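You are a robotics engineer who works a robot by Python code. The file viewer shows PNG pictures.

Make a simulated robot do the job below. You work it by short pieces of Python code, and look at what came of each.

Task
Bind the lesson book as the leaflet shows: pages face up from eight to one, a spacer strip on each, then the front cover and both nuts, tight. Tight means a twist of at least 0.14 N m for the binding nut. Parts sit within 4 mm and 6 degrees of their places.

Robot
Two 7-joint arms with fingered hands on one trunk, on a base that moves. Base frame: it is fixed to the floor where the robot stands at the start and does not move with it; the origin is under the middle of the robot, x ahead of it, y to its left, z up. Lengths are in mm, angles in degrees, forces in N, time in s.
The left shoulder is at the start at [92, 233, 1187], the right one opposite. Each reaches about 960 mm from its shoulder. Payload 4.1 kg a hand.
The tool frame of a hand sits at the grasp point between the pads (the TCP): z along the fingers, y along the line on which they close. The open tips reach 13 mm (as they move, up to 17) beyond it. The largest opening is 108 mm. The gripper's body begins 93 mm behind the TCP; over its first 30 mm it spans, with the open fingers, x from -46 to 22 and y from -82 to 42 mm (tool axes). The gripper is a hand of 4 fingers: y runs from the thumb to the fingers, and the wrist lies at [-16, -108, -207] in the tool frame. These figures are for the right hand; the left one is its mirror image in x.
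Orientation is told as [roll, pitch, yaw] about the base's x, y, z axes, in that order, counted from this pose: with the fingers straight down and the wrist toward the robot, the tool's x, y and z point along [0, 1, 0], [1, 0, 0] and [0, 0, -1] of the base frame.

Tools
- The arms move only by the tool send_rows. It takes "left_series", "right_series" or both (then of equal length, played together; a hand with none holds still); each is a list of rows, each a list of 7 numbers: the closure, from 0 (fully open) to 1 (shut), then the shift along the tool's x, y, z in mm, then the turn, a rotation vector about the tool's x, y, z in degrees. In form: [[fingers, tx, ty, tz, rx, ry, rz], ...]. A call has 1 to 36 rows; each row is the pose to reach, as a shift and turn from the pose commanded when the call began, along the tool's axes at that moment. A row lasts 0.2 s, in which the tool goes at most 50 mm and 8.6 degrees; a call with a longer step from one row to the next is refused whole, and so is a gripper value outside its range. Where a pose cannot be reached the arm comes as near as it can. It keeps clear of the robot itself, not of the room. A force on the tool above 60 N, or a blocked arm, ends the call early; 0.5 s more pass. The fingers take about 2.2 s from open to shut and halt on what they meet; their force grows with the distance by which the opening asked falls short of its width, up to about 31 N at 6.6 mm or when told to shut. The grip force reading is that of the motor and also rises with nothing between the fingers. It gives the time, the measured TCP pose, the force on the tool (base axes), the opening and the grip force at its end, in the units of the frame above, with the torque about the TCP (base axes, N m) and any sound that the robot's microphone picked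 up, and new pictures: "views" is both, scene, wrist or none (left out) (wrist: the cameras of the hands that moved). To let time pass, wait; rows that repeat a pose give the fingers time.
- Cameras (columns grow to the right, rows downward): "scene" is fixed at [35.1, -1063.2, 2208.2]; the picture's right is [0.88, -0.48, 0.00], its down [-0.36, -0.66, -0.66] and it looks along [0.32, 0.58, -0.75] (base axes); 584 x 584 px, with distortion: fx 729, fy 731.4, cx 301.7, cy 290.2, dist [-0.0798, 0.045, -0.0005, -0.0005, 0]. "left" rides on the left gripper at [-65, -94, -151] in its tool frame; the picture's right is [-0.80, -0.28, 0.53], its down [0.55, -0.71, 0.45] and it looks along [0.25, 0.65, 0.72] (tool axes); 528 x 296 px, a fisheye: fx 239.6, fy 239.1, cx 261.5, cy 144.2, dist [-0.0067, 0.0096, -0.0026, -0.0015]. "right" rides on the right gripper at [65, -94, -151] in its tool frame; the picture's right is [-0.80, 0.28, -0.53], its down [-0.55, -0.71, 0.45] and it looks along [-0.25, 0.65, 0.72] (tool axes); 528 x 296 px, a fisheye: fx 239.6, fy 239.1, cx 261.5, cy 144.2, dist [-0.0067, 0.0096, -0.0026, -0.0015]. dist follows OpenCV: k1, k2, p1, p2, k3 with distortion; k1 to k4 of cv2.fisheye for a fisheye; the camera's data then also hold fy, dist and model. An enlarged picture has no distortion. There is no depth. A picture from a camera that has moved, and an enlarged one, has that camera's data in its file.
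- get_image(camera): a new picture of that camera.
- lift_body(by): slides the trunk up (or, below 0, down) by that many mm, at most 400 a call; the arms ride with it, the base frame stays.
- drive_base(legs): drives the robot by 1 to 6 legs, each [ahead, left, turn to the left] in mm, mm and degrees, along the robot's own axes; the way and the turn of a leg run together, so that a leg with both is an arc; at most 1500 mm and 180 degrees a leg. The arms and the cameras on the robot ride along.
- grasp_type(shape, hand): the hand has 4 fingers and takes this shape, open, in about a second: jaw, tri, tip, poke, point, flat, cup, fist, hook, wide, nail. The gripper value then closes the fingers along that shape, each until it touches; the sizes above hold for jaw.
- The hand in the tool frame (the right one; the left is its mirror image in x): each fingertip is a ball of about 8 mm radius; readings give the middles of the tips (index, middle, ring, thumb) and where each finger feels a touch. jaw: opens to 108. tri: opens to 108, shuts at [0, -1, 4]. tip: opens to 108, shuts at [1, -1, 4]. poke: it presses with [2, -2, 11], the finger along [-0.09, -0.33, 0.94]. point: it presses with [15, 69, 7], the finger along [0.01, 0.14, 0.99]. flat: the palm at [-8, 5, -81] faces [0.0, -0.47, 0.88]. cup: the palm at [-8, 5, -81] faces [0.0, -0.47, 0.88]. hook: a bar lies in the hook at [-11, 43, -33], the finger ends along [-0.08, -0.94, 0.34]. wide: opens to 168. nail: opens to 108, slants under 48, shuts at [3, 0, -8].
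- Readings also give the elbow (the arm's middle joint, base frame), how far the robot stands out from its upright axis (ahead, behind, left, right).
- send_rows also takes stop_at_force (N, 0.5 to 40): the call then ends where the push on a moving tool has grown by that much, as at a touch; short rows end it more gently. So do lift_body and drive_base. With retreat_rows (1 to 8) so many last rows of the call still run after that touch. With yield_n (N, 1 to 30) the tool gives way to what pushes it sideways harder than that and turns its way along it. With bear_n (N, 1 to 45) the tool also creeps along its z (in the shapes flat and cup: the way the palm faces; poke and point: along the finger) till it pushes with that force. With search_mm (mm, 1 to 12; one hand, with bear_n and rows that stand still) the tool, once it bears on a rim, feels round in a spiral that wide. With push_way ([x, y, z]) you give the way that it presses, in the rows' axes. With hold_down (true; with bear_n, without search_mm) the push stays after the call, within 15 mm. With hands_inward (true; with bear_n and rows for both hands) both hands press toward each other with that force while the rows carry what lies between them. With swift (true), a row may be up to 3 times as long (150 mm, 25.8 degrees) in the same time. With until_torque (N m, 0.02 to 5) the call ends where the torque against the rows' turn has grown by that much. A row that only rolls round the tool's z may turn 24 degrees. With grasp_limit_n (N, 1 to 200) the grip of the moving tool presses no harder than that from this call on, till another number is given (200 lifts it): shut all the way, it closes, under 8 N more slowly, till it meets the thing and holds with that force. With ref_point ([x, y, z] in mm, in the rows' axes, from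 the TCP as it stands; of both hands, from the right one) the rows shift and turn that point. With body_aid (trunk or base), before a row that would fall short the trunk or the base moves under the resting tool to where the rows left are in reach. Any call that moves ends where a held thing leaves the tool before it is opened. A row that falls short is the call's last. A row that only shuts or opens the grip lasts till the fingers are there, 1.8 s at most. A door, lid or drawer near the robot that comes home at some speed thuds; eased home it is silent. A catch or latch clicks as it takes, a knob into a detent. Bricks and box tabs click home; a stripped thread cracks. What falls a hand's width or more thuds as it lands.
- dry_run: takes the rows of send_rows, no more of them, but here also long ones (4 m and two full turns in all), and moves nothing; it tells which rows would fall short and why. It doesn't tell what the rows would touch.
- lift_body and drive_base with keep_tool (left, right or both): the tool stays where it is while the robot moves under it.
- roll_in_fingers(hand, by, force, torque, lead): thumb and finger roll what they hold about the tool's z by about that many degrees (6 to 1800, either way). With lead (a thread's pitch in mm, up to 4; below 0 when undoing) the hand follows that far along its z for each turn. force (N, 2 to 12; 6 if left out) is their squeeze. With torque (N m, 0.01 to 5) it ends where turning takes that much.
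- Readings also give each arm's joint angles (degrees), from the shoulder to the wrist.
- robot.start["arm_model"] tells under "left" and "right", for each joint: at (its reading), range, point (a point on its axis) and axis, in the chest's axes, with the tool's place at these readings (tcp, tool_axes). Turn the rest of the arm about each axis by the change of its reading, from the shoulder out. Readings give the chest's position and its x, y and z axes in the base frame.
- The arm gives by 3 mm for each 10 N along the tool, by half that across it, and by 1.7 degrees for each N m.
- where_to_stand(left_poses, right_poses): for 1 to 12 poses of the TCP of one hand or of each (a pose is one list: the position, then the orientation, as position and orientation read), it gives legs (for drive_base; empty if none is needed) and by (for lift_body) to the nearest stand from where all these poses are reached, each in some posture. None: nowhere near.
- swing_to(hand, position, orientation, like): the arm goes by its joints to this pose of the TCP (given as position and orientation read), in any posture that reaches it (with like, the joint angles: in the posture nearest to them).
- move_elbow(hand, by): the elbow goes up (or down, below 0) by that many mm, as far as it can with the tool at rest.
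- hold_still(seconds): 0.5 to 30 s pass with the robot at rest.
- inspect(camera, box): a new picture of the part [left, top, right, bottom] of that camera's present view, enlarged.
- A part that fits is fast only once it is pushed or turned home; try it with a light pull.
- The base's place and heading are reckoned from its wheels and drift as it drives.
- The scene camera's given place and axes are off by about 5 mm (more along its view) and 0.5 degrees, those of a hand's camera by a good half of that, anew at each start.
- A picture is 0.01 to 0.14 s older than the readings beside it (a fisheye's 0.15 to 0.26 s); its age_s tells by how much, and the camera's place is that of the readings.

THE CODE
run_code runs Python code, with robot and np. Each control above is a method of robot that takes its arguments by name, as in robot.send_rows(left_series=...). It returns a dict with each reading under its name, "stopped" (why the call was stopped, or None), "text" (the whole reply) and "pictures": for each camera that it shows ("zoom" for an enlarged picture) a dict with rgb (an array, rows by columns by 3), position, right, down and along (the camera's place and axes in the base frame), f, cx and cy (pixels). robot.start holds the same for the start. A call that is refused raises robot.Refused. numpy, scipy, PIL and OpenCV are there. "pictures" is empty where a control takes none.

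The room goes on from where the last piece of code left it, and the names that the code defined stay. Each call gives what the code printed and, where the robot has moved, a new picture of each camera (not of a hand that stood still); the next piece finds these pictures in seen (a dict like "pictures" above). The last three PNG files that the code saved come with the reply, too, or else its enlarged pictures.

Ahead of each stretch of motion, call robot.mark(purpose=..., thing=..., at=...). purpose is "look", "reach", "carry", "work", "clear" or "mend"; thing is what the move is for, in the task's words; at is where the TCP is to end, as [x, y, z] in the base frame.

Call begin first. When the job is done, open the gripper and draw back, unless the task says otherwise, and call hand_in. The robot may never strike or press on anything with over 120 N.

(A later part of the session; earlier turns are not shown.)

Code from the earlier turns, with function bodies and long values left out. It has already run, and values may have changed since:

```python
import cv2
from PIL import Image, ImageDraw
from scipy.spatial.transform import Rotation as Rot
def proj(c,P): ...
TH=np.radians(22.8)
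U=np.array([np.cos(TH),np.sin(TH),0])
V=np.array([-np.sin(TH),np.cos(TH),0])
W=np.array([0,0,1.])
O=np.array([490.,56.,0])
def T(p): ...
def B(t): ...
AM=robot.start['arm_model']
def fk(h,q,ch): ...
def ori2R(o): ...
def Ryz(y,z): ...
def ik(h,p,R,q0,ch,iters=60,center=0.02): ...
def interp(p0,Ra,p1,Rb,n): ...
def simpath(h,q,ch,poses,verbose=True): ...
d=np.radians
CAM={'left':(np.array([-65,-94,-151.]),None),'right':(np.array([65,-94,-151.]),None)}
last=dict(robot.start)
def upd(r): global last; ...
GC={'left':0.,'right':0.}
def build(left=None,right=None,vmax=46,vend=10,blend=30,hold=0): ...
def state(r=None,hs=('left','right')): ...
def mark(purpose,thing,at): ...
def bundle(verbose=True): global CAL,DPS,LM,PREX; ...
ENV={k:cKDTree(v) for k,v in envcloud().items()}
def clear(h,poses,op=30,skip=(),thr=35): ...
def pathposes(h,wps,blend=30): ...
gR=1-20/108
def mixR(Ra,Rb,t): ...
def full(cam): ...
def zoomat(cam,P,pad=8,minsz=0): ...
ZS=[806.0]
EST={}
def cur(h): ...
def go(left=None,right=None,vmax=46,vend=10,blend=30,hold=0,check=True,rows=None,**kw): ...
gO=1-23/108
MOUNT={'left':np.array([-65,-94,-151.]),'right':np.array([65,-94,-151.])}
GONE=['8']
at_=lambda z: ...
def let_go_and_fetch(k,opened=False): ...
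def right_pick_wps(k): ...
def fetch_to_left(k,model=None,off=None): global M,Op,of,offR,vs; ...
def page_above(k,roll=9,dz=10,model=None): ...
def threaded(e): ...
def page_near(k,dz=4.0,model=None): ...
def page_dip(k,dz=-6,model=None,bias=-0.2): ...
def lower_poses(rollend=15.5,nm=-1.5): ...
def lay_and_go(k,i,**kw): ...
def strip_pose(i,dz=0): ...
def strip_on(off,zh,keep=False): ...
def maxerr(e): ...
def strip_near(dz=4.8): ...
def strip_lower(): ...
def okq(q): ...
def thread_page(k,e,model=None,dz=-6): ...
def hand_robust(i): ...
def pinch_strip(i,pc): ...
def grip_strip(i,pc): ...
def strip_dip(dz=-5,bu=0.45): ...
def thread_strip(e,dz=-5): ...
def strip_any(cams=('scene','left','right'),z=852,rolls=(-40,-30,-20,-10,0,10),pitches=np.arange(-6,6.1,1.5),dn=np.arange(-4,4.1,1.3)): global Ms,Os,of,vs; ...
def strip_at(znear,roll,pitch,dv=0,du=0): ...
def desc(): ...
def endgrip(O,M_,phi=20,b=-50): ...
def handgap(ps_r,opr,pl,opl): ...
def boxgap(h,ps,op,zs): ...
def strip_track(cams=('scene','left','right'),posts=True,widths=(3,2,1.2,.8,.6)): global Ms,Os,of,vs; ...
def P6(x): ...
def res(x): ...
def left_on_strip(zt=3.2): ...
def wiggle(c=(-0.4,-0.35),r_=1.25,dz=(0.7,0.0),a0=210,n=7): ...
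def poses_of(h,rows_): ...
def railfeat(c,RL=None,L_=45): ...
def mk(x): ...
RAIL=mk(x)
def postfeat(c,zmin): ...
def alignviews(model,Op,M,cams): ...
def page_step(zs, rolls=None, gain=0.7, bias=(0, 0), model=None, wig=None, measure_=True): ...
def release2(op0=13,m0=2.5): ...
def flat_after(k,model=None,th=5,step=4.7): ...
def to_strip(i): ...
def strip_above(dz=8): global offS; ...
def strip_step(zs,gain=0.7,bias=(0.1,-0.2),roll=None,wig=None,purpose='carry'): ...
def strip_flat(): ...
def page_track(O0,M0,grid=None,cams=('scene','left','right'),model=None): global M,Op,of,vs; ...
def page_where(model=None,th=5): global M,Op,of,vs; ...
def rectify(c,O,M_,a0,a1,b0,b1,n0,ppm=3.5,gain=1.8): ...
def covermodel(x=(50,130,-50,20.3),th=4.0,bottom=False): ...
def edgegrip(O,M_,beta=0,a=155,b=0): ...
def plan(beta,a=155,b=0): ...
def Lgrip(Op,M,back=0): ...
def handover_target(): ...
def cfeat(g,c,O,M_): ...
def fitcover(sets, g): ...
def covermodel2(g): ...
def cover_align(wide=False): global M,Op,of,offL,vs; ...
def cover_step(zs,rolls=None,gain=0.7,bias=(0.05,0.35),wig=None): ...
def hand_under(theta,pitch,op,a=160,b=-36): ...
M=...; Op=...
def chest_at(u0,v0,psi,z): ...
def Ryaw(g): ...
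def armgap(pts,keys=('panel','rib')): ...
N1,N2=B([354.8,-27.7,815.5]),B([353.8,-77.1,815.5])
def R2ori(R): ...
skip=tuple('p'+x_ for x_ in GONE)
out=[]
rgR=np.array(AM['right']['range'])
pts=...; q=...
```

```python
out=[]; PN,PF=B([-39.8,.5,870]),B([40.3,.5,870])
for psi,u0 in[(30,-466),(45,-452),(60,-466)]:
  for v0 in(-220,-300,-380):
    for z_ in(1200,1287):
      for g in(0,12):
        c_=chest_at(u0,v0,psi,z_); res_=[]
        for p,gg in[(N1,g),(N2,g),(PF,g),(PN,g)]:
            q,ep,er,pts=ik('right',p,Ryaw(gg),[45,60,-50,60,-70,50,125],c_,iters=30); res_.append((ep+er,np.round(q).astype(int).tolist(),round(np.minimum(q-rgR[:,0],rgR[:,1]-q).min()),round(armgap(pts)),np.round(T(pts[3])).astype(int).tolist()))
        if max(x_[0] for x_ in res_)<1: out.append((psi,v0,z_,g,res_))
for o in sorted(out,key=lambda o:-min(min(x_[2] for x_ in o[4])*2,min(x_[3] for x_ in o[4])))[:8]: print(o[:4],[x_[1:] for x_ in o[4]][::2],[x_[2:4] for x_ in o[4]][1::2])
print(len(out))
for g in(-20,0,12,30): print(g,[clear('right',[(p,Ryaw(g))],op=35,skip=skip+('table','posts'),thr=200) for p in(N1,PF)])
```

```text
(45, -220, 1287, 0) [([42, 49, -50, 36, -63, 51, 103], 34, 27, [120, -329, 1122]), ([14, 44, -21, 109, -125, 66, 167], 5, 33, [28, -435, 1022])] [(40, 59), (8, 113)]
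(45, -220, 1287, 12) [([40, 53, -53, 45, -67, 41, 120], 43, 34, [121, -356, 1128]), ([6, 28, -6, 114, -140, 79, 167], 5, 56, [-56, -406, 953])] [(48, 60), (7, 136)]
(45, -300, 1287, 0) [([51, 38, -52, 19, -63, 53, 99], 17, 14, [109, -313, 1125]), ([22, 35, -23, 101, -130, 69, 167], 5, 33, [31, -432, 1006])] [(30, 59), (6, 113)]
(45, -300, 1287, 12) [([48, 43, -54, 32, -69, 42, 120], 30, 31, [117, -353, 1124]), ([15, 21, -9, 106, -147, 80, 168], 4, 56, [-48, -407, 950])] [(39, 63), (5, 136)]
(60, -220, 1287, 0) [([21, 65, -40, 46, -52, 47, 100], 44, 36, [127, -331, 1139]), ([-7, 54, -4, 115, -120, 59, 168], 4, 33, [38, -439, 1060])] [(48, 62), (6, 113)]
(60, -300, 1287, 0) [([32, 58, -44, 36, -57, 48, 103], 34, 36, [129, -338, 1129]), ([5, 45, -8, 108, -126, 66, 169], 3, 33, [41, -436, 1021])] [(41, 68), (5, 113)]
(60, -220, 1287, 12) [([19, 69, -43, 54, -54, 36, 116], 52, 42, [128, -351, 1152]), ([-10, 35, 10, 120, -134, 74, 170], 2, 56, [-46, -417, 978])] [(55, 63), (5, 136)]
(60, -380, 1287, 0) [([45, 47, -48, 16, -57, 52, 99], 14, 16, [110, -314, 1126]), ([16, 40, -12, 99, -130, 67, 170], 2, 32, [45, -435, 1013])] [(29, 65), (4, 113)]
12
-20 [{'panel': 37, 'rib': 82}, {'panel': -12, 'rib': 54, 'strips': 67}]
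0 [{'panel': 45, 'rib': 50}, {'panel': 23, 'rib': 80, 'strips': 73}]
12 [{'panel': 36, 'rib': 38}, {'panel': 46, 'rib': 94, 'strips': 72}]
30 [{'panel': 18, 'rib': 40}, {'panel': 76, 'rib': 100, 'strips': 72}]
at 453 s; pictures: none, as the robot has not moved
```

```python
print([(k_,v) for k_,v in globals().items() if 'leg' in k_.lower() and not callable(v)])
STAND=(-468,-225,57); cN=chest_at(*STAND,1287); cNow=(np.array(last['chest position']),np.array(last['chest axes']).T)
wp=[('pre',B([270,-300,990]),Ryaw(10)),('mid',B([355,-130,900]),Ryaw(12)),('n1up',N1+W*45,Ryaw(12)),('n1',N1,Ryaw(12)),('n1up',N1+W*45,Ryaw(12)),('out',B([345,-290,900]),Ryaw(15)),('round',B([120,-310,910]),Ryaw(30)),('in',B([10,-140,900]),Ryaw(35)),('far',PF,Ryaw(35)),('near',PN,Ryaw(35))]
q=ik('right',wp[0][1],wp[0][2],[10,70,-40,90,110,-50,-50],cN,iters=60)[0]; qPre=q.copy(); pr=wp[0]
for w in wp:
    gs=[];hs=[];q6=[]
    for pp_,RR in interp(pr[1],pr[2],w[1],w[2],6):
        q,ep,er,pts=ik('right',pp_,RR,q,cN,iters=10); gs.append(armgap(pts)); hs.append(min(clear('right',[(pp_,RR)],op=35,skip=skip+('table','posts','strips'),thr=999).values())); q6.append(q[5])
    print(w[0],np.round(q).astype(int),round(ep,1),'arm',round(min(gs)),'hand',min(hs),'q6max',round(max(q6)),'elbow',np.round(T(pts[3])).astype(int)); pr=w
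print(CAM['left'],MOUNT['left'])
```

```text
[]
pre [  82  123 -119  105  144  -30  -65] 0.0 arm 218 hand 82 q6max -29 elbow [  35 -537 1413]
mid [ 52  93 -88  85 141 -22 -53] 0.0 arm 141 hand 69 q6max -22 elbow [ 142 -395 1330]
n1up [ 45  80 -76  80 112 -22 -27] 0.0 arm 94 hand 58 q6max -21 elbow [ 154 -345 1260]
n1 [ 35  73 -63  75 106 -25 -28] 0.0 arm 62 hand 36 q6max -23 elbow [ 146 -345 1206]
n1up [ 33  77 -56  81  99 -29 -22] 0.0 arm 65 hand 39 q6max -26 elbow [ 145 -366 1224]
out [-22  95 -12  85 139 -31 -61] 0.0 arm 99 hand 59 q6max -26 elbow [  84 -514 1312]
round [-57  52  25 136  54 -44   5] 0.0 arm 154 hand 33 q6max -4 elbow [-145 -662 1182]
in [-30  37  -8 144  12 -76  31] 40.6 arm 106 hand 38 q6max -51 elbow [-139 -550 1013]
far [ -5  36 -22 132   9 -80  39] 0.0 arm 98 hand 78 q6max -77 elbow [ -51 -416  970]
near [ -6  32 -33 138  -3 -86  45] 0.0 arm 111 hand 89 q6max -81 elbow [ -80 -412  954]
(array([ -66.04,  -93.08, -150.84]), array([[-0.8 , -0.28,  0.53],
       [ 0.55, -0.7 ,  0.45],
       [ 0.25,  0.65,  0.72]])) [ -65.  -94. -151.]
at 453 s; pictures: none, as the robot has not moved
```

```python
def trip(cN,q,wp,center=.01,verbose=False):
    pr=wp[0]; G_=[];Q=[];E=[]
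    for w in wp:
        gs=[]
        for pp_,RR in interp(pr[1],pr[2],w[1],w[2],5):
            q,ep,er,pts=ik('right',pp_,RR,q,cN,iters=7,center=center); gs.append(armgap(pts)); Q.append(q); E.append(ep+er)
        G_+=gs; pr=w
        if verbose: print(w[0],np.round(q).astype(int),round(ep,1),'arm',round(min(gs)),'elbow',np.round(T(pts[3])).astype(int))
    Q=np.array(Q); return q,round(min(G_)),round(Q[:,5].max()),round(Q[:,3].min()),round(Q[:,3].max()),round(np.minimum(Q-rgR[:,0],rgR[:,1]-Q).min()),round(max(E),1)
pre=('pre',B([320,-300,900]),Ryaw(12))
out_=[('n1up',N1+W*45,Ryaw(12)),('out',B([345,-290,890]),Ryaw(15)),('round',B([120,-290,895]),Ryaw(30)),('in',B([20,-140,895]),Ryaw(35)),('near',PN,Ryaw(35))]
full_=[pre,('n1up',N1+W*45,Ryaw(12)),('n1',N1,Ryaw(12))]+out_+out_[::-1][1:-1]+[('n2up',N2+W*45,Ryaw(12)),('n2',N2,Ryaw(12))]+out_[1:-1]+[('far',PF,Ryaw(35))]
for psi,u0,v0 in[(35,-468,-220),(45,-455,-220),(45,-455,-160),(45,-455,-270),(55,-468,-270),(55,-468,-200)]:
  for z_ in(1200,1287):
    cN=chest_at(u0,v0,psi,z_); q=ik('right',N1,Ryaw(12),[45,55,-55,45,112,-42,-60],cN,iters=25,center=0)[0]
    q0_=trip(cN,q,full_[2::-1],center=0)[0]; print(psi,v0,z_,np.round(q).astype(int),np.round(q0_).astype(int),trip(cN,q0_,full_,center=.005)[1:])
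```

```text
35 -220 1200 [ 62  50 -70  65  99 -41 -25] [ 48  88 -62  93 118 -42 -41] (33, -21, 65, 144, 0, np.float64(50.4))
35 -220 1287 [ 57  41 -68  50 102 -39 -38] [ 41  81 -62  87 116 -37 -46] (21, -17, 50, 139, 5, np.float64(0.0))
45 -220 1200 [ 54  68 -71  81  96 -33 -16] [ 35 104 -62  98 134 -33 -52] (57, 44, 61, 144, 0, np.float64(80.7))
45 -220 1287 [ 49  60 -71  70  99 -29 -25] [ 25  95 -57  93 131 -29 -55] (54, 26, 67, 144, 0, np.float64(4.7))
45 -160 1200 [ 49  74 -69  85 100 -32 -21] [ 27 107 -58  93 148 -37 -68] (52, 64, 84, 144, 0, np.float64(276.1))
45 -160 1287 [ 44  66 -68  75 103 -29 -30] [ 15  97 -49  88 143 -33 -70] (51, 115, 75, 144, 0, np.float64(855.8))
45 -270 1200 [ 58  62 -73  75  95 -34 -14] [ 41 100 -65 101 123 -32 -39] (36, -11, 75, 144, 0, np.float64(80.6))
45 -270 1287 [ 53  54 -72  63  98 -31 -24] [ 33  92 -63  96 120 -26 -43] (54, -8, 64, 142, 2, np.float64(0.0))
55 -270 1200 [ 49  76 -70  80 100 -30 -16] [ 28 111 -63  96 152 -29 -64] (34, 62, 80, 144, 0, np.float64(236.4))
55 -270 1287 [ 44  67 -68  69 103 -27 -25] [ 10 101 -49  91 147 -25 -65] (59, 115, 69, 144, 0, np.float64(932.8))
55 -200 1200 [ 42  83 -66  85 106 -28 -23] [ 23 114 -66  89 164 -36 -84] (57, 107, 67, 144, 0, np.float64(233.5))
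55 -200 1287 [ 37  74 -65  75 108 -25 -31] [ -6 103 -39  84 164 -32 -84] (56, 76, 72, 144, 0, np.float64(151.0))
at 453 s; pictures: none, as the robot has not moved
```

```python
out_=[('n1up',N1+W*45,Ryaw(12)),('out',B([330,-275,880]),Ryaw(15)),('round',B([130,-280,890]),Ryaw(25)),('in',B([30,-140,890]),Ryaw(30)),('near',PN,Ryaw(30))]
pre=('pre',B([320,-280,890]),Ryaw(12))
full_=[pre,('n1up',N1+W*45,Ryaw(12)),('n1',N1,Ryaw(12))]+out_+out_[::-1][1:-1]+[('n2up',N2+W*45,Ryaw(12)),('n2',N2,Ryaw(12))]+out_[1:-1]+[('far',PF,Ryaw(30))]
for psi,u0,v0 in[(20,-468,-170),(20,-468,-230),(28,-468,-200),(28,-468,-260),(35,-490,-220),(35,-490,-280),(35,-468,-290),(45,-500,-280)]:
  for z_ in(1220,1287):
    cN=chest_at(u0,v0,psi,z_); q,ep,er,pts=ik('right',N1,Ryaw(12),[60,50,-70,45,102,-42,-40],cN,iters=25,center=0)
    if ep>1: print(psi,u0,v0,z_,'no'); continue
    q0_=trip(cN,q,full_[2::-1],center=0)[0]; print(psi,u0,v0,z_,np.round(q).astype(int),round(armgap(pts)),np.round(q0_).astype(int),trip(cN,q0_,full_,center=.005)[1:])
```

```text
20 -468 -170 1220 [ 69  26 -68  39 105 -49 -45] -15 [ 60  66 -66  80 112 -49 -44] (-16, -32, 39, 140, 4, np.float64(0.0))
20 -468 -170 1287 no
20 -468 -230 1220 no
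20 -468 -230 1287 no
28 -468 -200 1220 [ 65  39 -71  54 102 -43 -34] 17 [ 54  76 -66  87 113 -44 -40] (15, -26, 54, 143, 1, np.float64(0.0))
28 -468 -200 1287 [ 62  29 -66  36 105 -44 -49] 0 [ 50  71 -66  82 112 -40 -45] (-2, -23, 36, 135, 9, np.float64(0.0))
28 -468 -260 1220 [ 69  28 -69  38 103 -46 -39] 2 [ 59  71 -70  87 107 -42 -32] (1, -31, 38, 138, 6, np.float64(0.0))
28 -468 -260 1287 no
35 -490 -220 1220 [ 62  45 -69  53 104 -43 -36] 14 [ 49  82 -64  86 117 -42 -43] (12, -21, 53, 142, 2, np.float64(0.0))
35 -490 -220 1287 [ 60  35 -63  34 108 -44 -51] -3 [ 44  76 -63  80 116 -39 -48] (-5, -18, 34, 135, 9, np.float64(0.0))
35 -490 -280 1220 [ 67  34 -67  36 105 -46 -41] -2 [ 54  77 -68  86 111 -41 -34] (-3, -27, 36, 138, 6, np.float64(0.0))
35 -490 -280 1287 no
35 -468 -290 1220 [ 66  38 -71  49 101 -41 -30] 27 [ 55  79 -70  92 107 -37 -29] (26, -27, 49, 139, 5, np.float64(0.0))
35 -468 -290 1287 no
45 -500 -280 1220 [ 59  53 -68  54 105 -40 -33] 25 [ 43  90 -63  88 121 -36 -41] (23, -15, 54, 142, 2, np.float64(0.0))
45 -500 -280 1287 [ 57  43 -63  37 109 -41 -47] 7 [ 38  84 -62  83 120 -33 -45] (5, -12, 37, 134, 10, np.float64(0.0))
at 453 s; pictures: none, as the robot has not moved
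```

```python
STAND=(-468,-275,45); cN=chest_at(*STAND,1287); rb=T(np.array([*last['robot x, y, heading'][:2],0])); psi0=last['robot x, y, heading'][2]-np.degrees(TH)
q=ik('right',N1,Ryaw(12),[56,50,-70,55,100,-36,-30],cN,iters=25,center=0)[0]; qS=trip(cN,q,full_[2::-1],center=0)[0]; print(np.round(q),np.round(qS)); print(trip(cN,qS,full_,center=.005,verbose=True)[1:])
th=d(STAND[2]-psi0); Rz2=lambda a:np.array([[np.cos(a),-np.sin(a)],[np.sin(a),np.cos(a)]]); Vm=lambda t:np.array([[np.sin(t),-(1-np.cos(t))],[1-np.cos(t),np.sin(t)]])/t
leg=np.linalg.solve(Vm(th),Rz2(-d(psi0))@(np.array(STAND[:2])-rb[:2])); print('leg',leg,np.degrees(th))
pS_,RS_=fk('right',qS,cNow)[:2]; print('swing target',np.round(T(pS_)))
q0=np.array(last['right_joint angles']); pp=[fk('right',q0+(qS-q0)*f,cNow) for f in np.linspace(0,1,21)]
print([np.round(T(x_[0])).astype(int).tolist() for x_ in pp[::2]]); print([min(clear('right',[x_[:2]],op=108,skip=skip,thr=999).values()) for x_ in pp],[round(armgap(x_[2])) for x_ in pp[::4]])
pLp=B([-75,-150,985]); qL=np.array(last['left_joint angles'])
for f in(.25,.5,.75,1):
    b_=rb[:2]+Rz2(d(psi0))@Vm(th*f)@leg*f; c_=chest_at(b_[0],b_[1],psi0+np.degrees(th)*f,1287); x_=fk('right',qS,c_)
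    pl=c_[0]+c_[1]@cNow[1].T@(pLp-cNow[0]); Rl=c_[1]@cNow[1].T@cur('left')[1]
    print(f,np.round(b_),np.round(T(x_[0])),clear('right',[x_[:2]],op=40,skip=skip,thr=99),round(armgap(x_[2])),np.round(T(pl)),clear('left',[(pl,Rl)],op=22,skip=skip,thr=99))
```

```text
[ 53.  51. -69.  57. 101. -33. -30.] [ 35.  88. -63.  92. 116. -28. -40.]
pre [ 35  88 -62  92 116 -28 -39] 0.0 arm 191 elbow [  91 -574 1282]
n1up [ 55  56 -69  65  97 -35 -22] 0.0 arm 70 elbow [ 132 -371 1197]
n1 [ 52  51 -67  57  99 -34 -29] 0.0 arm 43 elbow [ 121 -352 1166]
n1up [ 54  56 -68  65  96 -36 -22] 0.0 arm 48 elbow [ 131 -372 1193]
out [ 33  85 -60  91 111 -27 -34] 0.0 arm 93 elbow [  93 -570 1268]
round [ -9  91 -39 127  18 -24  58] 0.0 arm 125 elbow [  23 -663 1277]
in [ 11  65 -51 138  13 -64  61] 0.0 arm 90 elbow [  40 -577 1114]
near [ 25  40 -61 127   9 -80  62] 0.0 arm 111 elbow [  28 -417 1019]
in [ 11  65 -51 138  13 -64  61] 0.0 arm 105 elbow [  41 -577 1115]
round [ -9  92 -39 127  18 -23  58] 0.0 arm 90 elbow [  23 -663 1277]
out [ 42  87 -72  90 118 -24 -38] 0.0 arm 125 elbow [ 100 -559 1287]
n2up [ 56  63 -77  71 105 -30 -25] 0.0 arm 97 elbow [ 137 -409 1224]
n2 [ 52  58 -73  65 106 -30 -31] 0.0 arm 73 elbow [ 130 -394 1189]
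out [ 39  86 -68  90 115 -25 -36] 0.0 arm 96 elbow [  98 -563 1281]
round [ -7  93 -43 127  15 -22  62] 0.0 arm 125 elbow [  27 -659 1284]
in [ 13  67 -54 138  12 -63  63] 0.0 arm 90 elbow [  48 -575 1126]
far [ 29  48 -59 121  17 -69  60] 0.0 arm 62 elbow [  65 -435 1065]
(43, -10, 57, 138, 6, np.float64(0.0))
leg [   7.94 -143.83] 42.64633435173794
swing target [  44. -686.  887.]
[[44, -237, 1108], [41, -204, 1151], [68, -196, 1211], [125, -224, 1265], [199, -289, 1291], [266, -384, 1274], [306, -491, 1213], [300, -589, 1121], [246, -661, 1020], [154, -693, 935], [44, -686, 887]]
[44, 35, 37, 48, 63, 81, 101, 123, 146, 172, 199, 228, 257, 286, 298, 264, 235, 213, 196, 183, 171] [216, 250, 307, 380, 457, 527]
0.25 [-525. -185.] [ 141. -606.  890.] {} 438 [ -75. -101.  987.] {}
0.5 [-512. -218.] [ 221. -509.  890.] {'table': 74} 349 [-85. -53. 987.] {}
0.75 [-492. -249.] [ 281. -399.  890.] {'table': 74} 264 [-104.   -7.  987.] {}
1 [-468. -275.] [ 320. -280.  890.] {'panel': 65, 'table': 74} 191 [-131.   34.  987.] {}
at 453 s; pictures: none, as the robot has not moved
```

```python
best=None
for w5,w6,w7 in[(-90,25,-110),(-70,25,-110),(-60,30,-120),(-110,25,-130)]:
    qI=np.r_[qS[:4],w5,w6,w7]; pI,RI=fk('right',qI,cNow)[:2]; P=np.array([fk('right',qI+(qS-qI)*f,cNow)[0] for f in np.linspace(0,1,21)])
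    t=(pS_-pI)/np.linalg.norm(pS_-pI); dev=np.linalg.norm((P-pI)-np.outer(np.clip((P-pI)@t,0,np.linalg.norm(pS_-pI)),t),axis=1).max()
    print((w5,w6,w7),np.round(T(pI)),round(dev),round(P[:,2].min()),round(np.degrees(Rot.from_matrix(RI@cur('right')[1].T).magnitude())))
qI=np.r_[qS[:4],-70,25,-110]; pI,RI=fk('right',qI,cNow)[:2]; p0,Ra=cur('right')
wr=[(gR,B([30,-420,1080]),mixR(Ra,RI,.4)),(gR,pI,RI)]; pl,Rl=cur('left'); wl=[(gO,pl+W*45-U*15,Rl),(gO,pLp,Rl)]
rows=build(wl,wr,vmax=48,vend=8,blend=30); print(len(rows['right_series']),robot.dry_run(**rows)['text'].split('\n')[0])
print(clear('right',pathposes('right',wr),op=22,skip=skip,thr=99),min(handgap([a],22,b,22)[0] for a,b in zip(poses_of('right',rows['right_series']),poses_of('left',rows['left_series']))),boxgap('left',poses_of('left',rows['left_series']),21,850.1))
simpath('right',q0,cNow,[('w%d'%j,w[1],w[2]) for j,w in enumerate(wr)])
```

```text
(-90, 25, -110) [  66. -564.  932.] 240 887 54
(-70, 25, -110) [  79. -533.  969.] 228 887 61
(-60, 30, -120) [  65. -517.  978.] 234 887 57
(-110, 25, -130) [  53. -614.  899.] 256 887 53
12 every row is in reach
{'panel': 50} 156.0 [ 26.  31.  39.  47.  55.  64.  73.  83.  91.  98. 102. 104.]
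w0       [  57   79  -58   94  -75   74 -111] err 0.0 elb [-239 -713 1300] wr [  35 -526 1289]
w1       [  30   86  -54   92  -74   28 -108] err 0.0 elb [-327 -750 1267] wr [ -41 -641 1139]
at 453 s; pictures: scene
```

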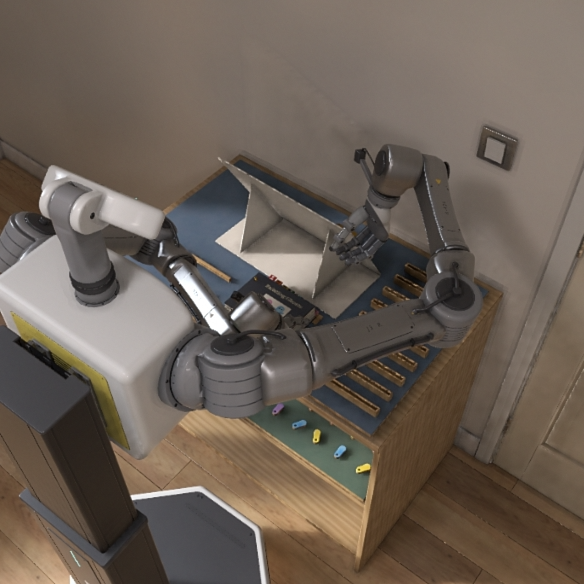

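```python
res_=[]
for q14 in([45,95,-65,85],[55,95,-70,85]):
  for e5,e6,e7 in[(116,-28,-40),(80,-25,-10),(50,-25,0)]:
    qE=np.r_[q14,e5,e6,e7].astype(float); pE_=fk('right',qE,cNow)[0]
    for w5 in(-80,-50,-20):
      for w6 in(20,35):
        qI=np.r_[q14,w5,w6,-100.]; pI=fk('right',qI,cNow)[0]; P=np.array([fk('right',qI+(qE-qI)*f,cNow)[0] for f in np.linspace(0,1,15)])
        L=np.linalg.norm(pE_-pI); t=(pE_-pI)/L; dev=np.linalg.norm((P-pI)-np.outer(np.clip((P-pI)@t,0,L),t),axis=1).max()
        res_.append((round(dev),q14,(w5,w6),(e5,e6,e7),np.round(T(pI)).astype(int).tolist(),np.round(T(pE_)).astype(int).tolist(),round(P[:,2].min()),np.round(T(fk('right',qE,cN)[0])).astype(int).tolist()))
for x_ in sorted(res_,key=lambda x_:x_[0])[:14]: print(x_)
for x_ in sorted([x_ for x_ in res_ if x_[3][0]==116],key=lambda x_:x_[0])[:5]: print(x_)
```

```text
(90, [45, 95, -65, 85], (-20, 20), (50, -25, 0), [199, -643, 1198], [150, -893, 1115], 1115, [536, -362, 1119])
(90, [55, 95, -70, 85], (-20, 20), (50, -25, 0), [217, -619, 1257], [183, -871, 1172], 1172, [546, -323, 1177])
(106, [45, 95, -65, 85], (-20, 35), (50, -25, 0), [163, -598, 1181], [150, -893, 1115], 1115, [536, -362, 1119])
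(106, [55, 95, -70, 85], (-20, 35), (50, -25, 0), [181, -575, 1236], [183, -871, 1172], 1172, [546, -323, 1177])
(124, [45, 95, -65, 85], (-20, 20), (80, -25, -10), [199, -643, 1198], [126, -861, 1059], 1059, [497, -354, 1063])
(124, [45, 95, -65, 85], (-50, 20), (50, -25, 0), [176, -632, 1138], [150, -893, 1115], 1115, [536, -362, 1119])
(124, [55, 95, -70, 85], (-20, 20), (80, -25, -10), [217, -619, 1257], [163, -840, 1115], 1115, [511, -314, 1118])
(124, [55, 95, -70, 85], (-50, 20), (50, -25, 0), [198, -609, 1194], [183, -871, 1172], 1172, [546, -323, 1177])
(142, [45, 95, -65, 85], (-50, 35), (50, -25, 0), [134, -608, 1103], [150, -893, 1115], 1103, [536, -362, 1119])
(142, [55, 95, -70, 85], (-50, 35), (50, -25, 0), [158, -587, 1155], [183, -871, 1172], 1155, [546, -323, 1177])
(143, [45, 95, -65, 85], (-20, 35), (80, -25, -10), [163, -598, 1181], [126, -861, 1059], 1059, [497, -354, 1063])
(143, [55, 95, -70, 85], (-20, 35), (80, -25, -10), [181, -575, 1236], [163, -840, 1115], 1115, [511, -314, 1118])
(156, [45, 95, -65, 85], (-80, 20), (50, -25, 0), [155, -655, 1080], [150, -893, 1115], 1080, [536, -362, 1119])
(156, [55, 95, -70, 85], (-80, 20), (50, -25, 0), [183, -633, 1135], [183, -871, 1172], 1135, [546, -323, 1177])
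(168, [45, 95, -65, 85], (-20, 20), (116, -28, -40), [199, -643, 1198], [98, -800, 1012], 1012, [435, -328, 1016])
(168, [55, 95, -70, 85], (-20, 20), (116, -28, -40), [217, -619, 1257], [137, -780, 1064], 1064, [451, -287, 1068])
(192, [45, 95, -65, 85], (-20, 35), (116, -28, -40), [163, -598, 1181], [98, -800, 1012], 1012, [435, -328, 1016])
(192, [55, 95, -70, 85], (-20, 35), (116, -28, -40), [181, -575, 1236], [137, -780, 1064], 1064, [451, -287, 1068])
(198, [45, 95, -65, 85], (-50, 20), (116, -28, -40), [176, -632, 1138], [98, -800, 1012], 1012, [435, -328, 1016])
at 453 s; pictures: none, as the robot has not moved
```

```python
q14=[36,90,-63,91]; qE=np.r_[q14,114,-28,-38].astype(float); qI=np.r_[q14,-30,22,-100.]
pI,RI=fk('right',qI,cNow)[:2]; pE_,RE_=fk('right',qE,cNow)[:2]; x_=fk('right',qE,cN); print(np.round(T(pI)),np.round(T(pE_)),'after drive',np.round(T(x_[0])),np.round((np.array([U,V,W])@x_[1]).T,2))
p0,Ra=cur('right'); wr=[(gR,B([50,-400,1105]),mixR(Ra,RI,.4)),(gR,pI,RI)]
print(clear('right',pathposes('right',wr),op=22,skip=skip,thr=99)); simpath('right',q0,cNow,[('w%d'%j,w[1],w[2]) for j,w in enumerate(wr)])
mark('reach','binding nut',pI); r=go(left=wl,right=wr,vmax=48,vend=10,blend=30)
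qa=np.array(r['right_joint angles']); P=np.array([fk('right',qa+(qE-qa)*f,cNow)[0] for f in np.linspace(0,1,15)]); L=np.linalg.norm(P[-1]-P[0]); t=(P[-1]-P[0])/L
print('deviation',np.linalg.norm((P-P[0])-np.outer(np.clip((P-P[0])@t,0,L),t),axis=1).max(),[np.round(T(x_)).astype(int).tolist() for x_ in P[::2]])
```

```text
[ 146. -558. 1075.] [  50. -723.  909.] after drive [ 349. -304.  912.] [[-0.97  0.25 -0.06]
 [ 0.25  0.97 -0.02]
 [ 0.05 -0.03 -1.  ]]
{'panel': 50}
w0       [  53   78  -53   90  -66   72 -100] err 0.0 elb [-240 -714 1283] wr [  47 -546 1288]
w1       [ 24  85 -43  88 -48  29 -87] err 0.0 elb [-336 -752 1258] wr [ -18 -682 1187]
t 457.1 rows 15 stopped None []
left T [ -74.9 -150.9  985.3] ori [24.8, 65.1, -133.7] F [0.5, 0.1, -1.0] tq [-0.02, 0.02, -0.02] open 21.8 grip 0.1 q [  55   25  -86  139   23 -105  -65]
right T [ 145.4 -557.8 1076.1] ori [76.8, 66.7, -25.8] F [-0.6, -0.5, 0.5] tq [-0.02, -0.02, -0.02] open 21.8 grip 0.1 q [ 18  82 -30  88 -59  34 -79]
deviation 192.43465831310604 [[141, -555, 1081], [178, -574, 1139], [210, -629, 1165], [226, -697, 1148], [216, -756, 1095], [178, -785, 1021], [118, -773, 952], [50, -723, 909]]
at 457 s; pictures: scene, right, left
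```

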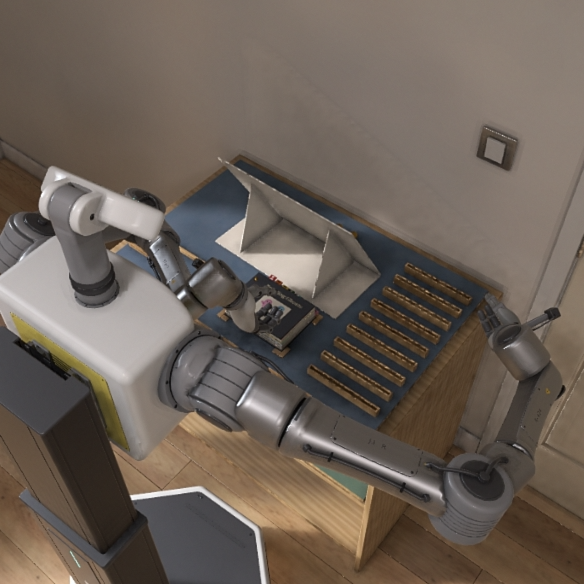

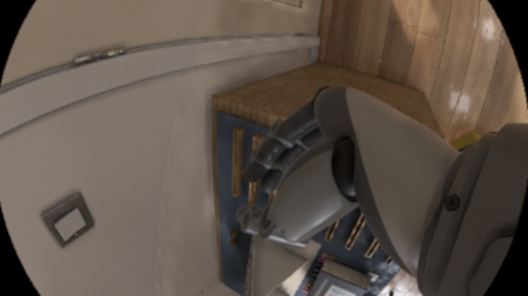

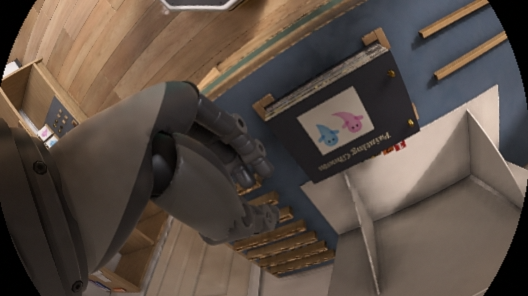

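```python
COVP=(Op.copy(),M.copy())
mark('reach','binding nut',pE_)
try:
    r=upd(robot.swing_to(hand='right',position=[float(x_) for x_ in pE_],orientation=[float(x_) for x_ in R2ori(RE_)],like=[float(x_) for x_ in qE])); EST.pop('right',None); print(r['time_s'],r['stopped']); state(r,['right'])
    r=upd(robot.grasp_type(shape='tip',hand='right')); GC['right']=0; print(r['time_s'],r['right_fingertips'],r['right_opening'])
except robot.Refused as ex: print('refused',ex)
```

```text
460.7 None
right T [  50.8 -723.1  908.8] ori [-3.3, 1.0, 56.6] F [0.5, 0.5, -0.5] tq [0.02, 0.01, -0.01] open 21.8 grip 0.1 q [ 33  90 -59  92 112 -28 -36]
461.6 [[0.0, 60.4, 3.0], [-10.8, -4.1, -47.0], [-27.3, -7.0, -54.7], [-7.1, -59.6, 2.3]] 104.0
at 462 s; pictures: scene, right
```

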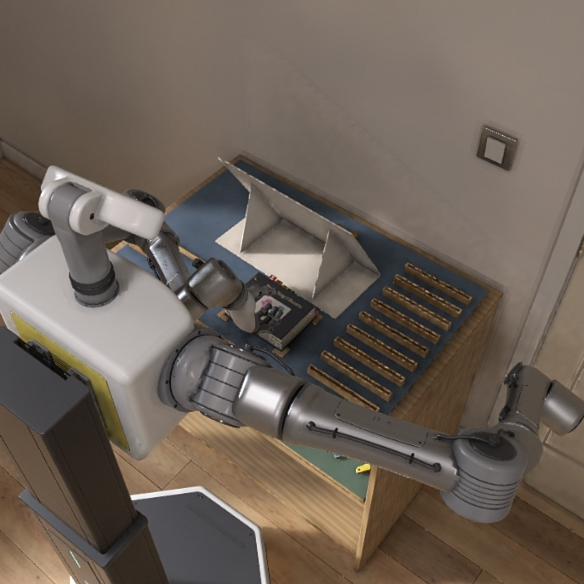

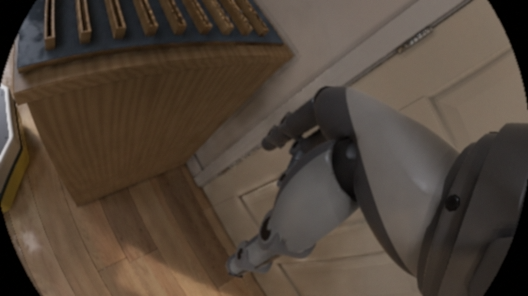

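```python
mark('reach','binding nut',x_[0] if False else fk('right',qE,cN)[0])
r=upd(robot.drive_base(legs=[[float(round(leg[0],1)),float(round(leg[1],1)),float(round(np.degrees(th),1))]])); EST.clear()
print(r['time_s'],r['stopped'],np.round(T(np.array([*r['robot x, y, heading'][:2],0])),1),r['robot x, y, heading'][2]-np.degrees(TH)); state(r,['left','right']); print(r['text'][:400])
```

```text
464.0 None [-469.4 -273.1    0. ] 43.85366564826208
left T [-125.4   23.   986.4] ori [24.8, 65.0, -92.5] F [-0.6, -0.1, 0.0] tq [0.01, -0.02, 0.0] open 21.8 grip 0.0 q [  54   25  -86  139   22 -105  -66]
right T [ 345.2 -325.4  908.5] ori [-3.4, 1.3, 97.9] F [0.1, -0.7, -0.3] tq [0.03, -0.03, 0.02] open 104.1 grip 0.1 q [ 33  90 -59  92 111 -28 -36]
time_s: 464.0
left_position: [366.4, 29.3, 986.4]
left_orientation: [24.8, 65.0, -92.5]
left_contact_force: [-0.6, -0.1, 0.0]
left_ft_torque: [0.01, -0.02, 0.0]
left_opening: 21.8
left_gripper_force: 0.0
left_shape: jaw
left_fingertips: [[-9.0, 19.2, 4.9], [9.5, 18.8, 5.3], [26.5, 19.0, 0.1], [1.5, -19.4, 3.3]]
left_joint angles: [54.4, 24.6, -85.6, 138.9, 22.4, -105.3, -65.9]
left_elbow: [28.3, 1
at 464 s; pictures: scene, right, left
```

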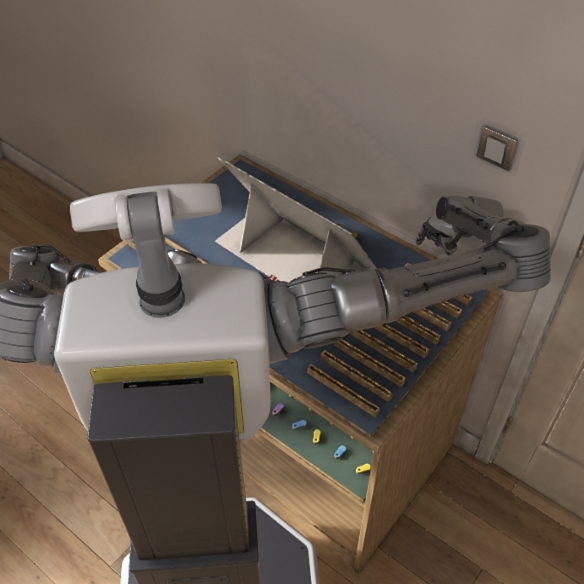

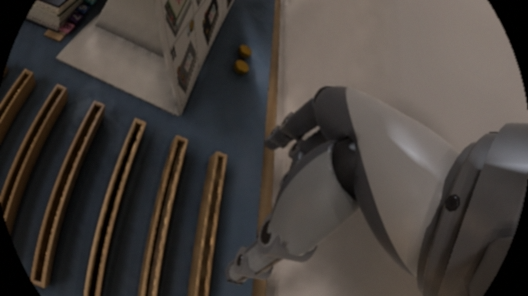

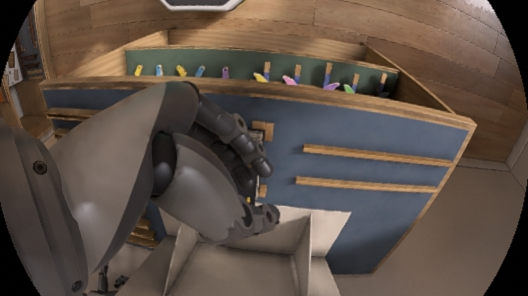

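```python
cL=zoomat('left',[B([-85,-10,806]),B([85,-10,806]),B([-60,150,815]),B([60,150,815])],pad=4); cR=zoomat('right',[B([330,0,803]),B([380,0,816]),B([330,-100,803]),B([380,-100,816])],pad=6)
def mark_pts(c,P,col=(0,255,0),gain=1.4,s_=1.4):
    im=cv2.resize(np.clip(c['rgb'].astype(float)*gain,0,255).astype(np.uint8),None,fx=s_,fy=s_,interpolation=cv2.INTER_CUBIC)
    for x_,y_ in (proj(c,np.array(P))+.5)*s_-.5: cv2.circle(im,(int(round(x_)),int(round(y_))),1,col,-1)
    return im
circ=lambda c0,r_,n=24:np.array([c0+r_*np.array([np.cos(t),np.sin(t),0]) for t in np.arange(n)*2*np.pi/n])
Image.fromarray(np.hstack([mark_pts(cL,postfeat(cL,852)[0]),mark_pts(cR,np.vstack([circ(N1,12.5),circ(N2,12.5)]),gain=2.2)])).save('a.png')
```

```text
at 464 s; pictures: a.png
```

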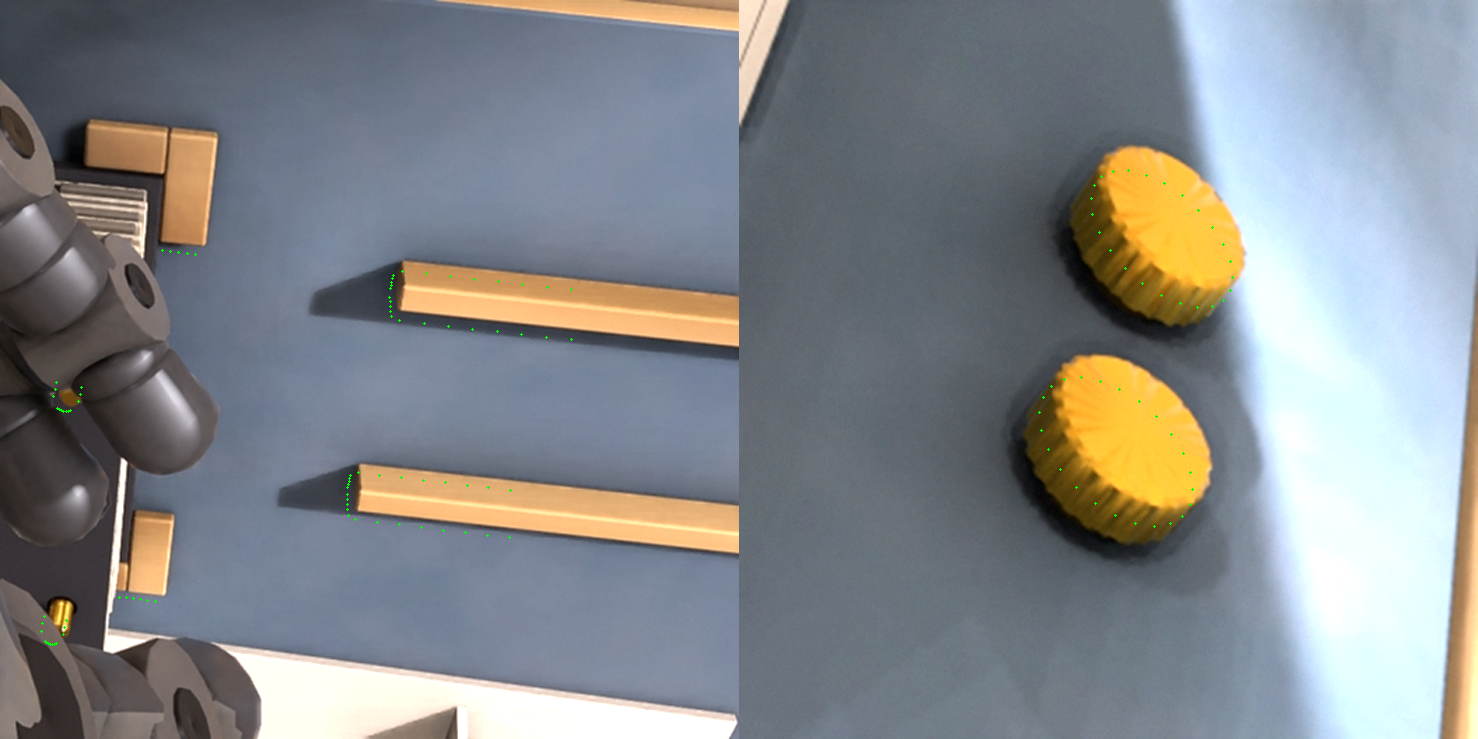

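```python
from PIL import Image
for k in ['scene','left','right']:
    c=full(k); Image.fromarray(c['rgb']).resize((c['rgb'].shape[1]*2,c['rgb'].shape[0]*2),Image.LANCZOS).save(f'/tmp/v_{k}.png')
print(O,U,V,TH,LM)
```

```text
[490.59  58.32   0.  ] [0.92 0.4  0.  ] [-0.4   0.92  0.  ] 0.4109610612132715 {'FLl': array([524.07, 103.65, 805.73]), 'FLo': array([553.19, 116.37, 805.73]), 'FLs': array([565.91,  87.25, 805.73]), 'FRl': array([608.59, -89.84, 805.73]), 'FRo': array([637.71, -77.12, 805.73]), 'FRs': array([624.99, -48.01, 805.73]), 'NLl': array([434.75,  64.64, 805.73]), 'NLo': array([405.63,  51.92, 805.73]), 'NLs': array([418.35,  22.8 , 805.73]), 'NRl': array([ 519.26, -128.86,  805.73]), 'NRo': array([ 490.14, -141.58,  805.73]), 'NRs': array([ 477.43, -112.46,  805.73]), 'c1': array([ 579.91, -189.26,  933.07]), 'c2': array([866.12, -64.32, 932.47]), 'c3': array([ 627.65, -167.87,  932.55]), 'c4': array([913.92, -43.56, 932.39]), 'c6': array([ 532.45, -209.76,  932.82]), 'c7': array([818.59, -84.75, 932.17]), 'c8': array([ 675.22, -147.28,  932.72]), 'e1': array([ 650.32, -353.7 ,  933.94]), 'e2': array([ 938.53, -227.58,  930.08]), 'e3': array([ 697.5 , -333.24,  934.01]), 'e4': array([ 986.19, -206.88,  929.57]), 'e5': array([ 841.87, -270.58,  931.92]), 'e6': array([ 602.35, -374.95,  934.17]), 'e7': array([ 890.08, -249.13,  931.55]), 'eC': array([ 794.12, -291.09,  932.14]), 'h1': array([ 584.22, -199.6 ,  907.69]), 'h2': array([870.05, -74.96, 908.03]), 'h3': array([ 631.81, -178.8 ,  907.87]), 'h4': array([917.98, -53.94, 907.61]), 'h5': array([ 774.67, -116.48,  907.92]), 'h6': array([ 536.09, -220.74,  909.29]), 'h7': array([822.55, -95.72, 907.82]), 'h8': array([ 679.4 , -158.12,  908.01]), 'hC': array([ 724.87, -138.15,  908.23]), 'n1': array([826.89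, 174.64, 815.27]), 'n2': array([845.75, 129.04, 816.55]), 'pf': array([527.33,  74.97, 858.98]), 'pn': array([453.91,  42.85, 858.98]), 's1f': array([480.86, 155.04, 818.67]), 's1n': array([407.7 , 123.08, 818.65]), 's2f': array([464.86, 191.27, 818.65]), 's2n': array([391.65, 159.31, 818.66]), 's3f': array([450.18, 225.4 , 818.65]), 's3n': array([377.08, 193.54, 818.67]), 's4f': array([434.86, 260.62, 818.66]), 's4n': array([361.65, 228.69, 818.67]), 's5f': array([419.44, 295.92, 818.67])}
at 464 s; pictures: v_scene.png, v_left.png, v_right.png
```

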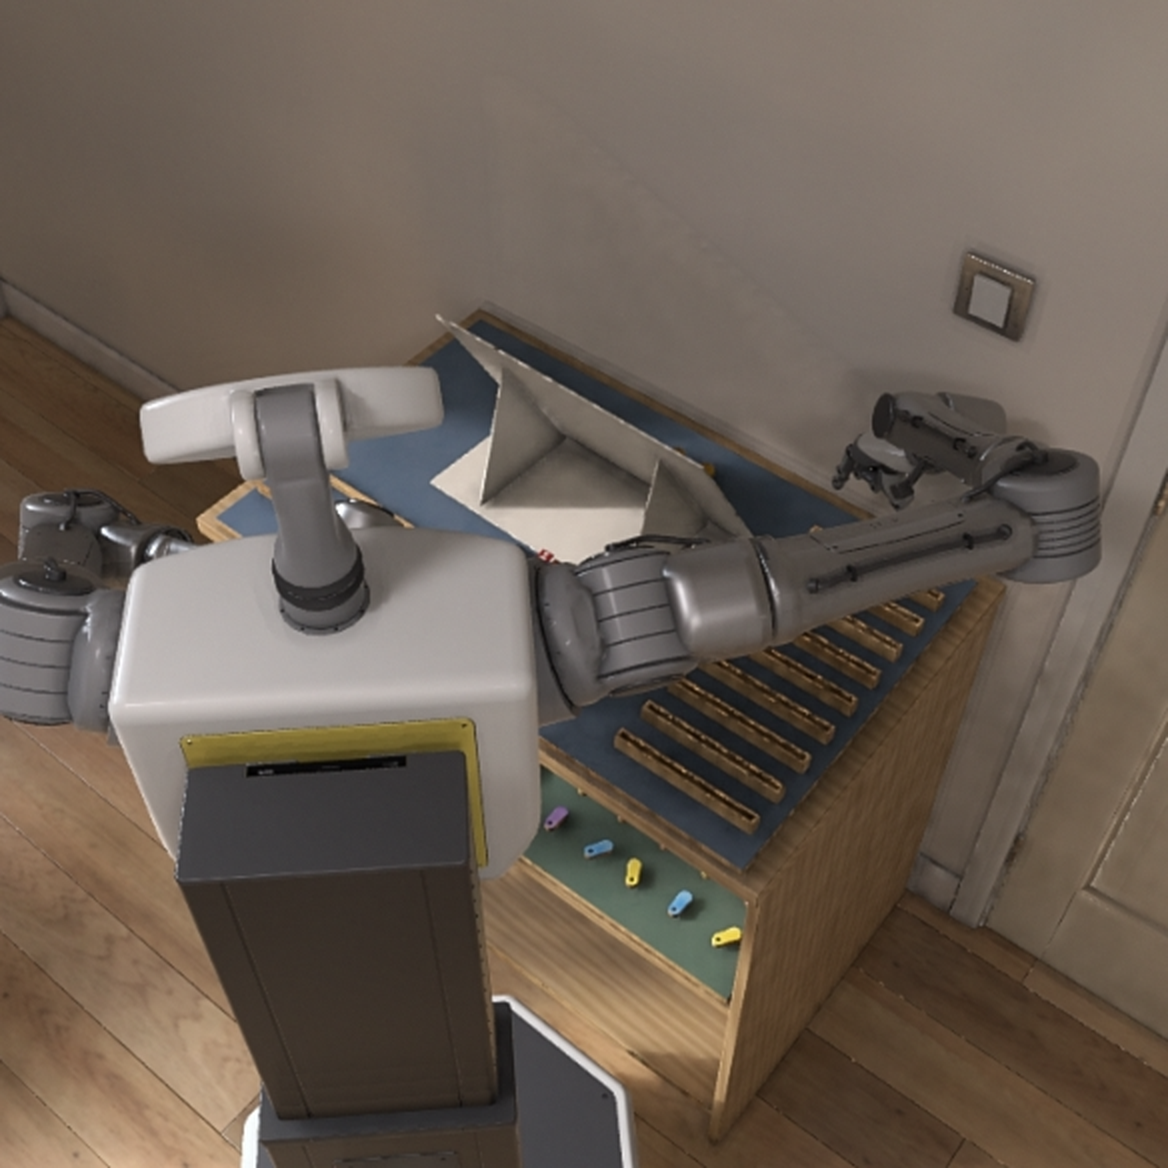

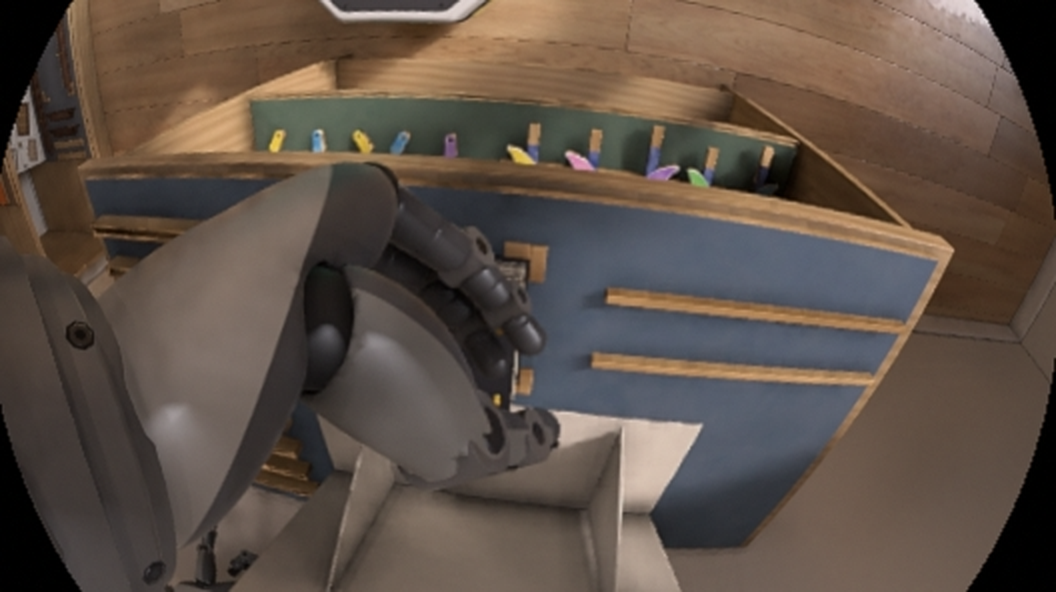

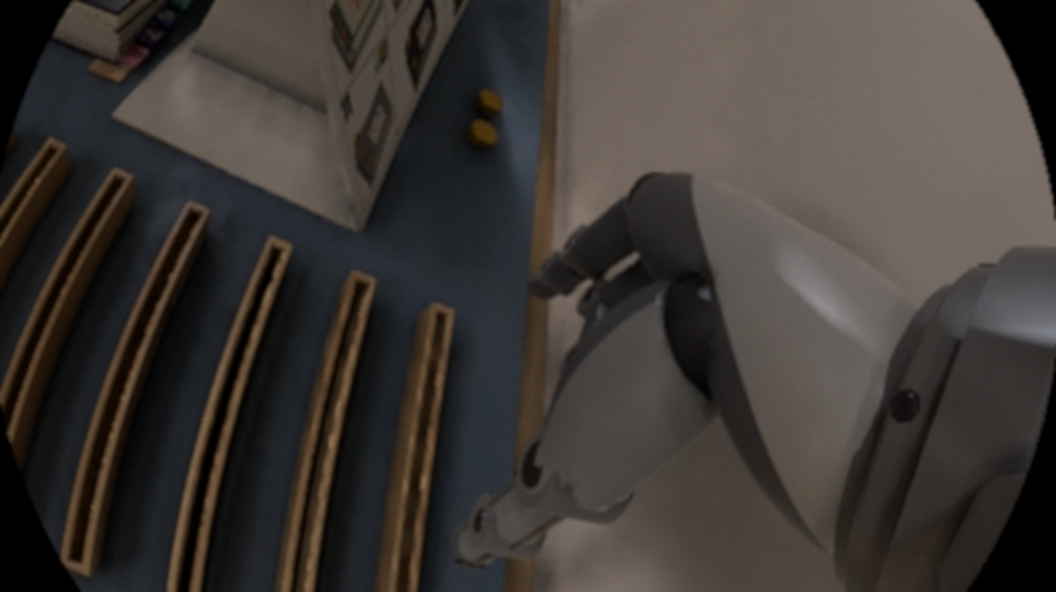

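```python
print([(w[0],np.round(T(w[1]))) for w in full_]); print([(w[0],np.round(T(w[1]))) for w in out_])
print(list(ENV.keys()),GONE); print(CAL,MOUNT,N1,N2)
print(rgR)
```

```text
[('pre', array([ 320., -280.,  890.])), ('n1up', array([355., -28., 860.])), ('n1', array([355., -28., 816.])), ('n1up', array([355., -28., 860.])), ('out', array([ 330., -275.,  880.])), ('round', array([ 130., -280.,  890.])), ('in', array([  30., -140.,  890.])), ('near', array([-40.,   0., 870.])), ('in', array([  30., -140.,  890.])), ('round', array([ 130., -280.,  890.])), ('out', array([ 330., -275.,  880.])), ('n2up', array([354., -77., 860.])), ('n2', array([354., -77., 816.])), ('out', array([ 330., -275.,  880.])), ('round', array([ 130., -280.,  890.])), ('in', array([  30., -140.,  890.])), ('far', array([ 40.,   0., 870.]))]
[('n1up', array([355., -28., 860.])), ('out', array([ 330., -275.,  880.])), ('round', array([ 130., -280.,  890.])), ('in', array([  30., -140.,  890.])), ('near', array([-40.,   0., 870.]))]
['panel', 'rib', 'table', 'p6', 'p1', 'p3', 'p8', 'pC', 'p5', 'p7', 'p2', 'p4', 'posts', 'strips'] ['8', '7', '6', '5', '4', '3', '2', '1', 'C']
{'scene': array([-1.32, -2.2 ,  1.55,  0.15, -0.1 ,  0.57]), 'left': array([ 2.42, -0.37,  3.93,  0.26, -0.17, -0.05]), 'right': array([ 1.77, -0.82,  0.42, -0.39, -0.31,  0.01])} {'left': array([ -65.,  -94., -151.]), 'right': array([  65.,  -94., -151.])} [826.91 174.66 815.5 ] [845.73 128.98 815.5 ]
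[[ -66.  170.]
 [ -23.  147.]
 [-147.  147.]
 [   2.  144.]
 [-164.  164.]
 [-115.  115.]
 [-172.  172.]]
at 464 s; pictures: none, as the robot has not moved
```

```python
print(RAIL)
cL=zoomat('left',np.array([B([-100,-20,805]),B([100,-20,805]),B([-100,200,805]),B([100,200,805])]))
cR_=zoomat('right',np.array([N1,N2]),pad=25)
cR2=zoomat('right',np.array([LM['FRo'],LM['FRs'],LM['FRl']]),pad=20)
Pj=postfeat(cL,ZS[0]+2)[0]
a=mark_pts(cL,Pj,gain=1.3,s_=1.4); b=mark_pts(cR_,np.vstack([circ(N1,12.5),circ(N2,12.5)]),gain=2.2,s_=1.4); c_=mark_pts(cR2,postfeat(cR2,ZS[0]+2)[0],gain=2.2,s_=1.4)
for n,im in (('a',a),('b',b),('c',c_)): Image.fromarray(im).save(f'/tmp/d_{n}.png')
```

```text
{'u': [np.float64(-48.70588942528591), np.float64(21.272471052654375)], 'w': np.float64(7.375545178203082), 'v': np.float64(77.35932908244904), 'z0': np.float64(803.2100233663859), 'z1': 814.5}
at 464 s; pictures: d_a.png, d_b.png, d_c.png
```

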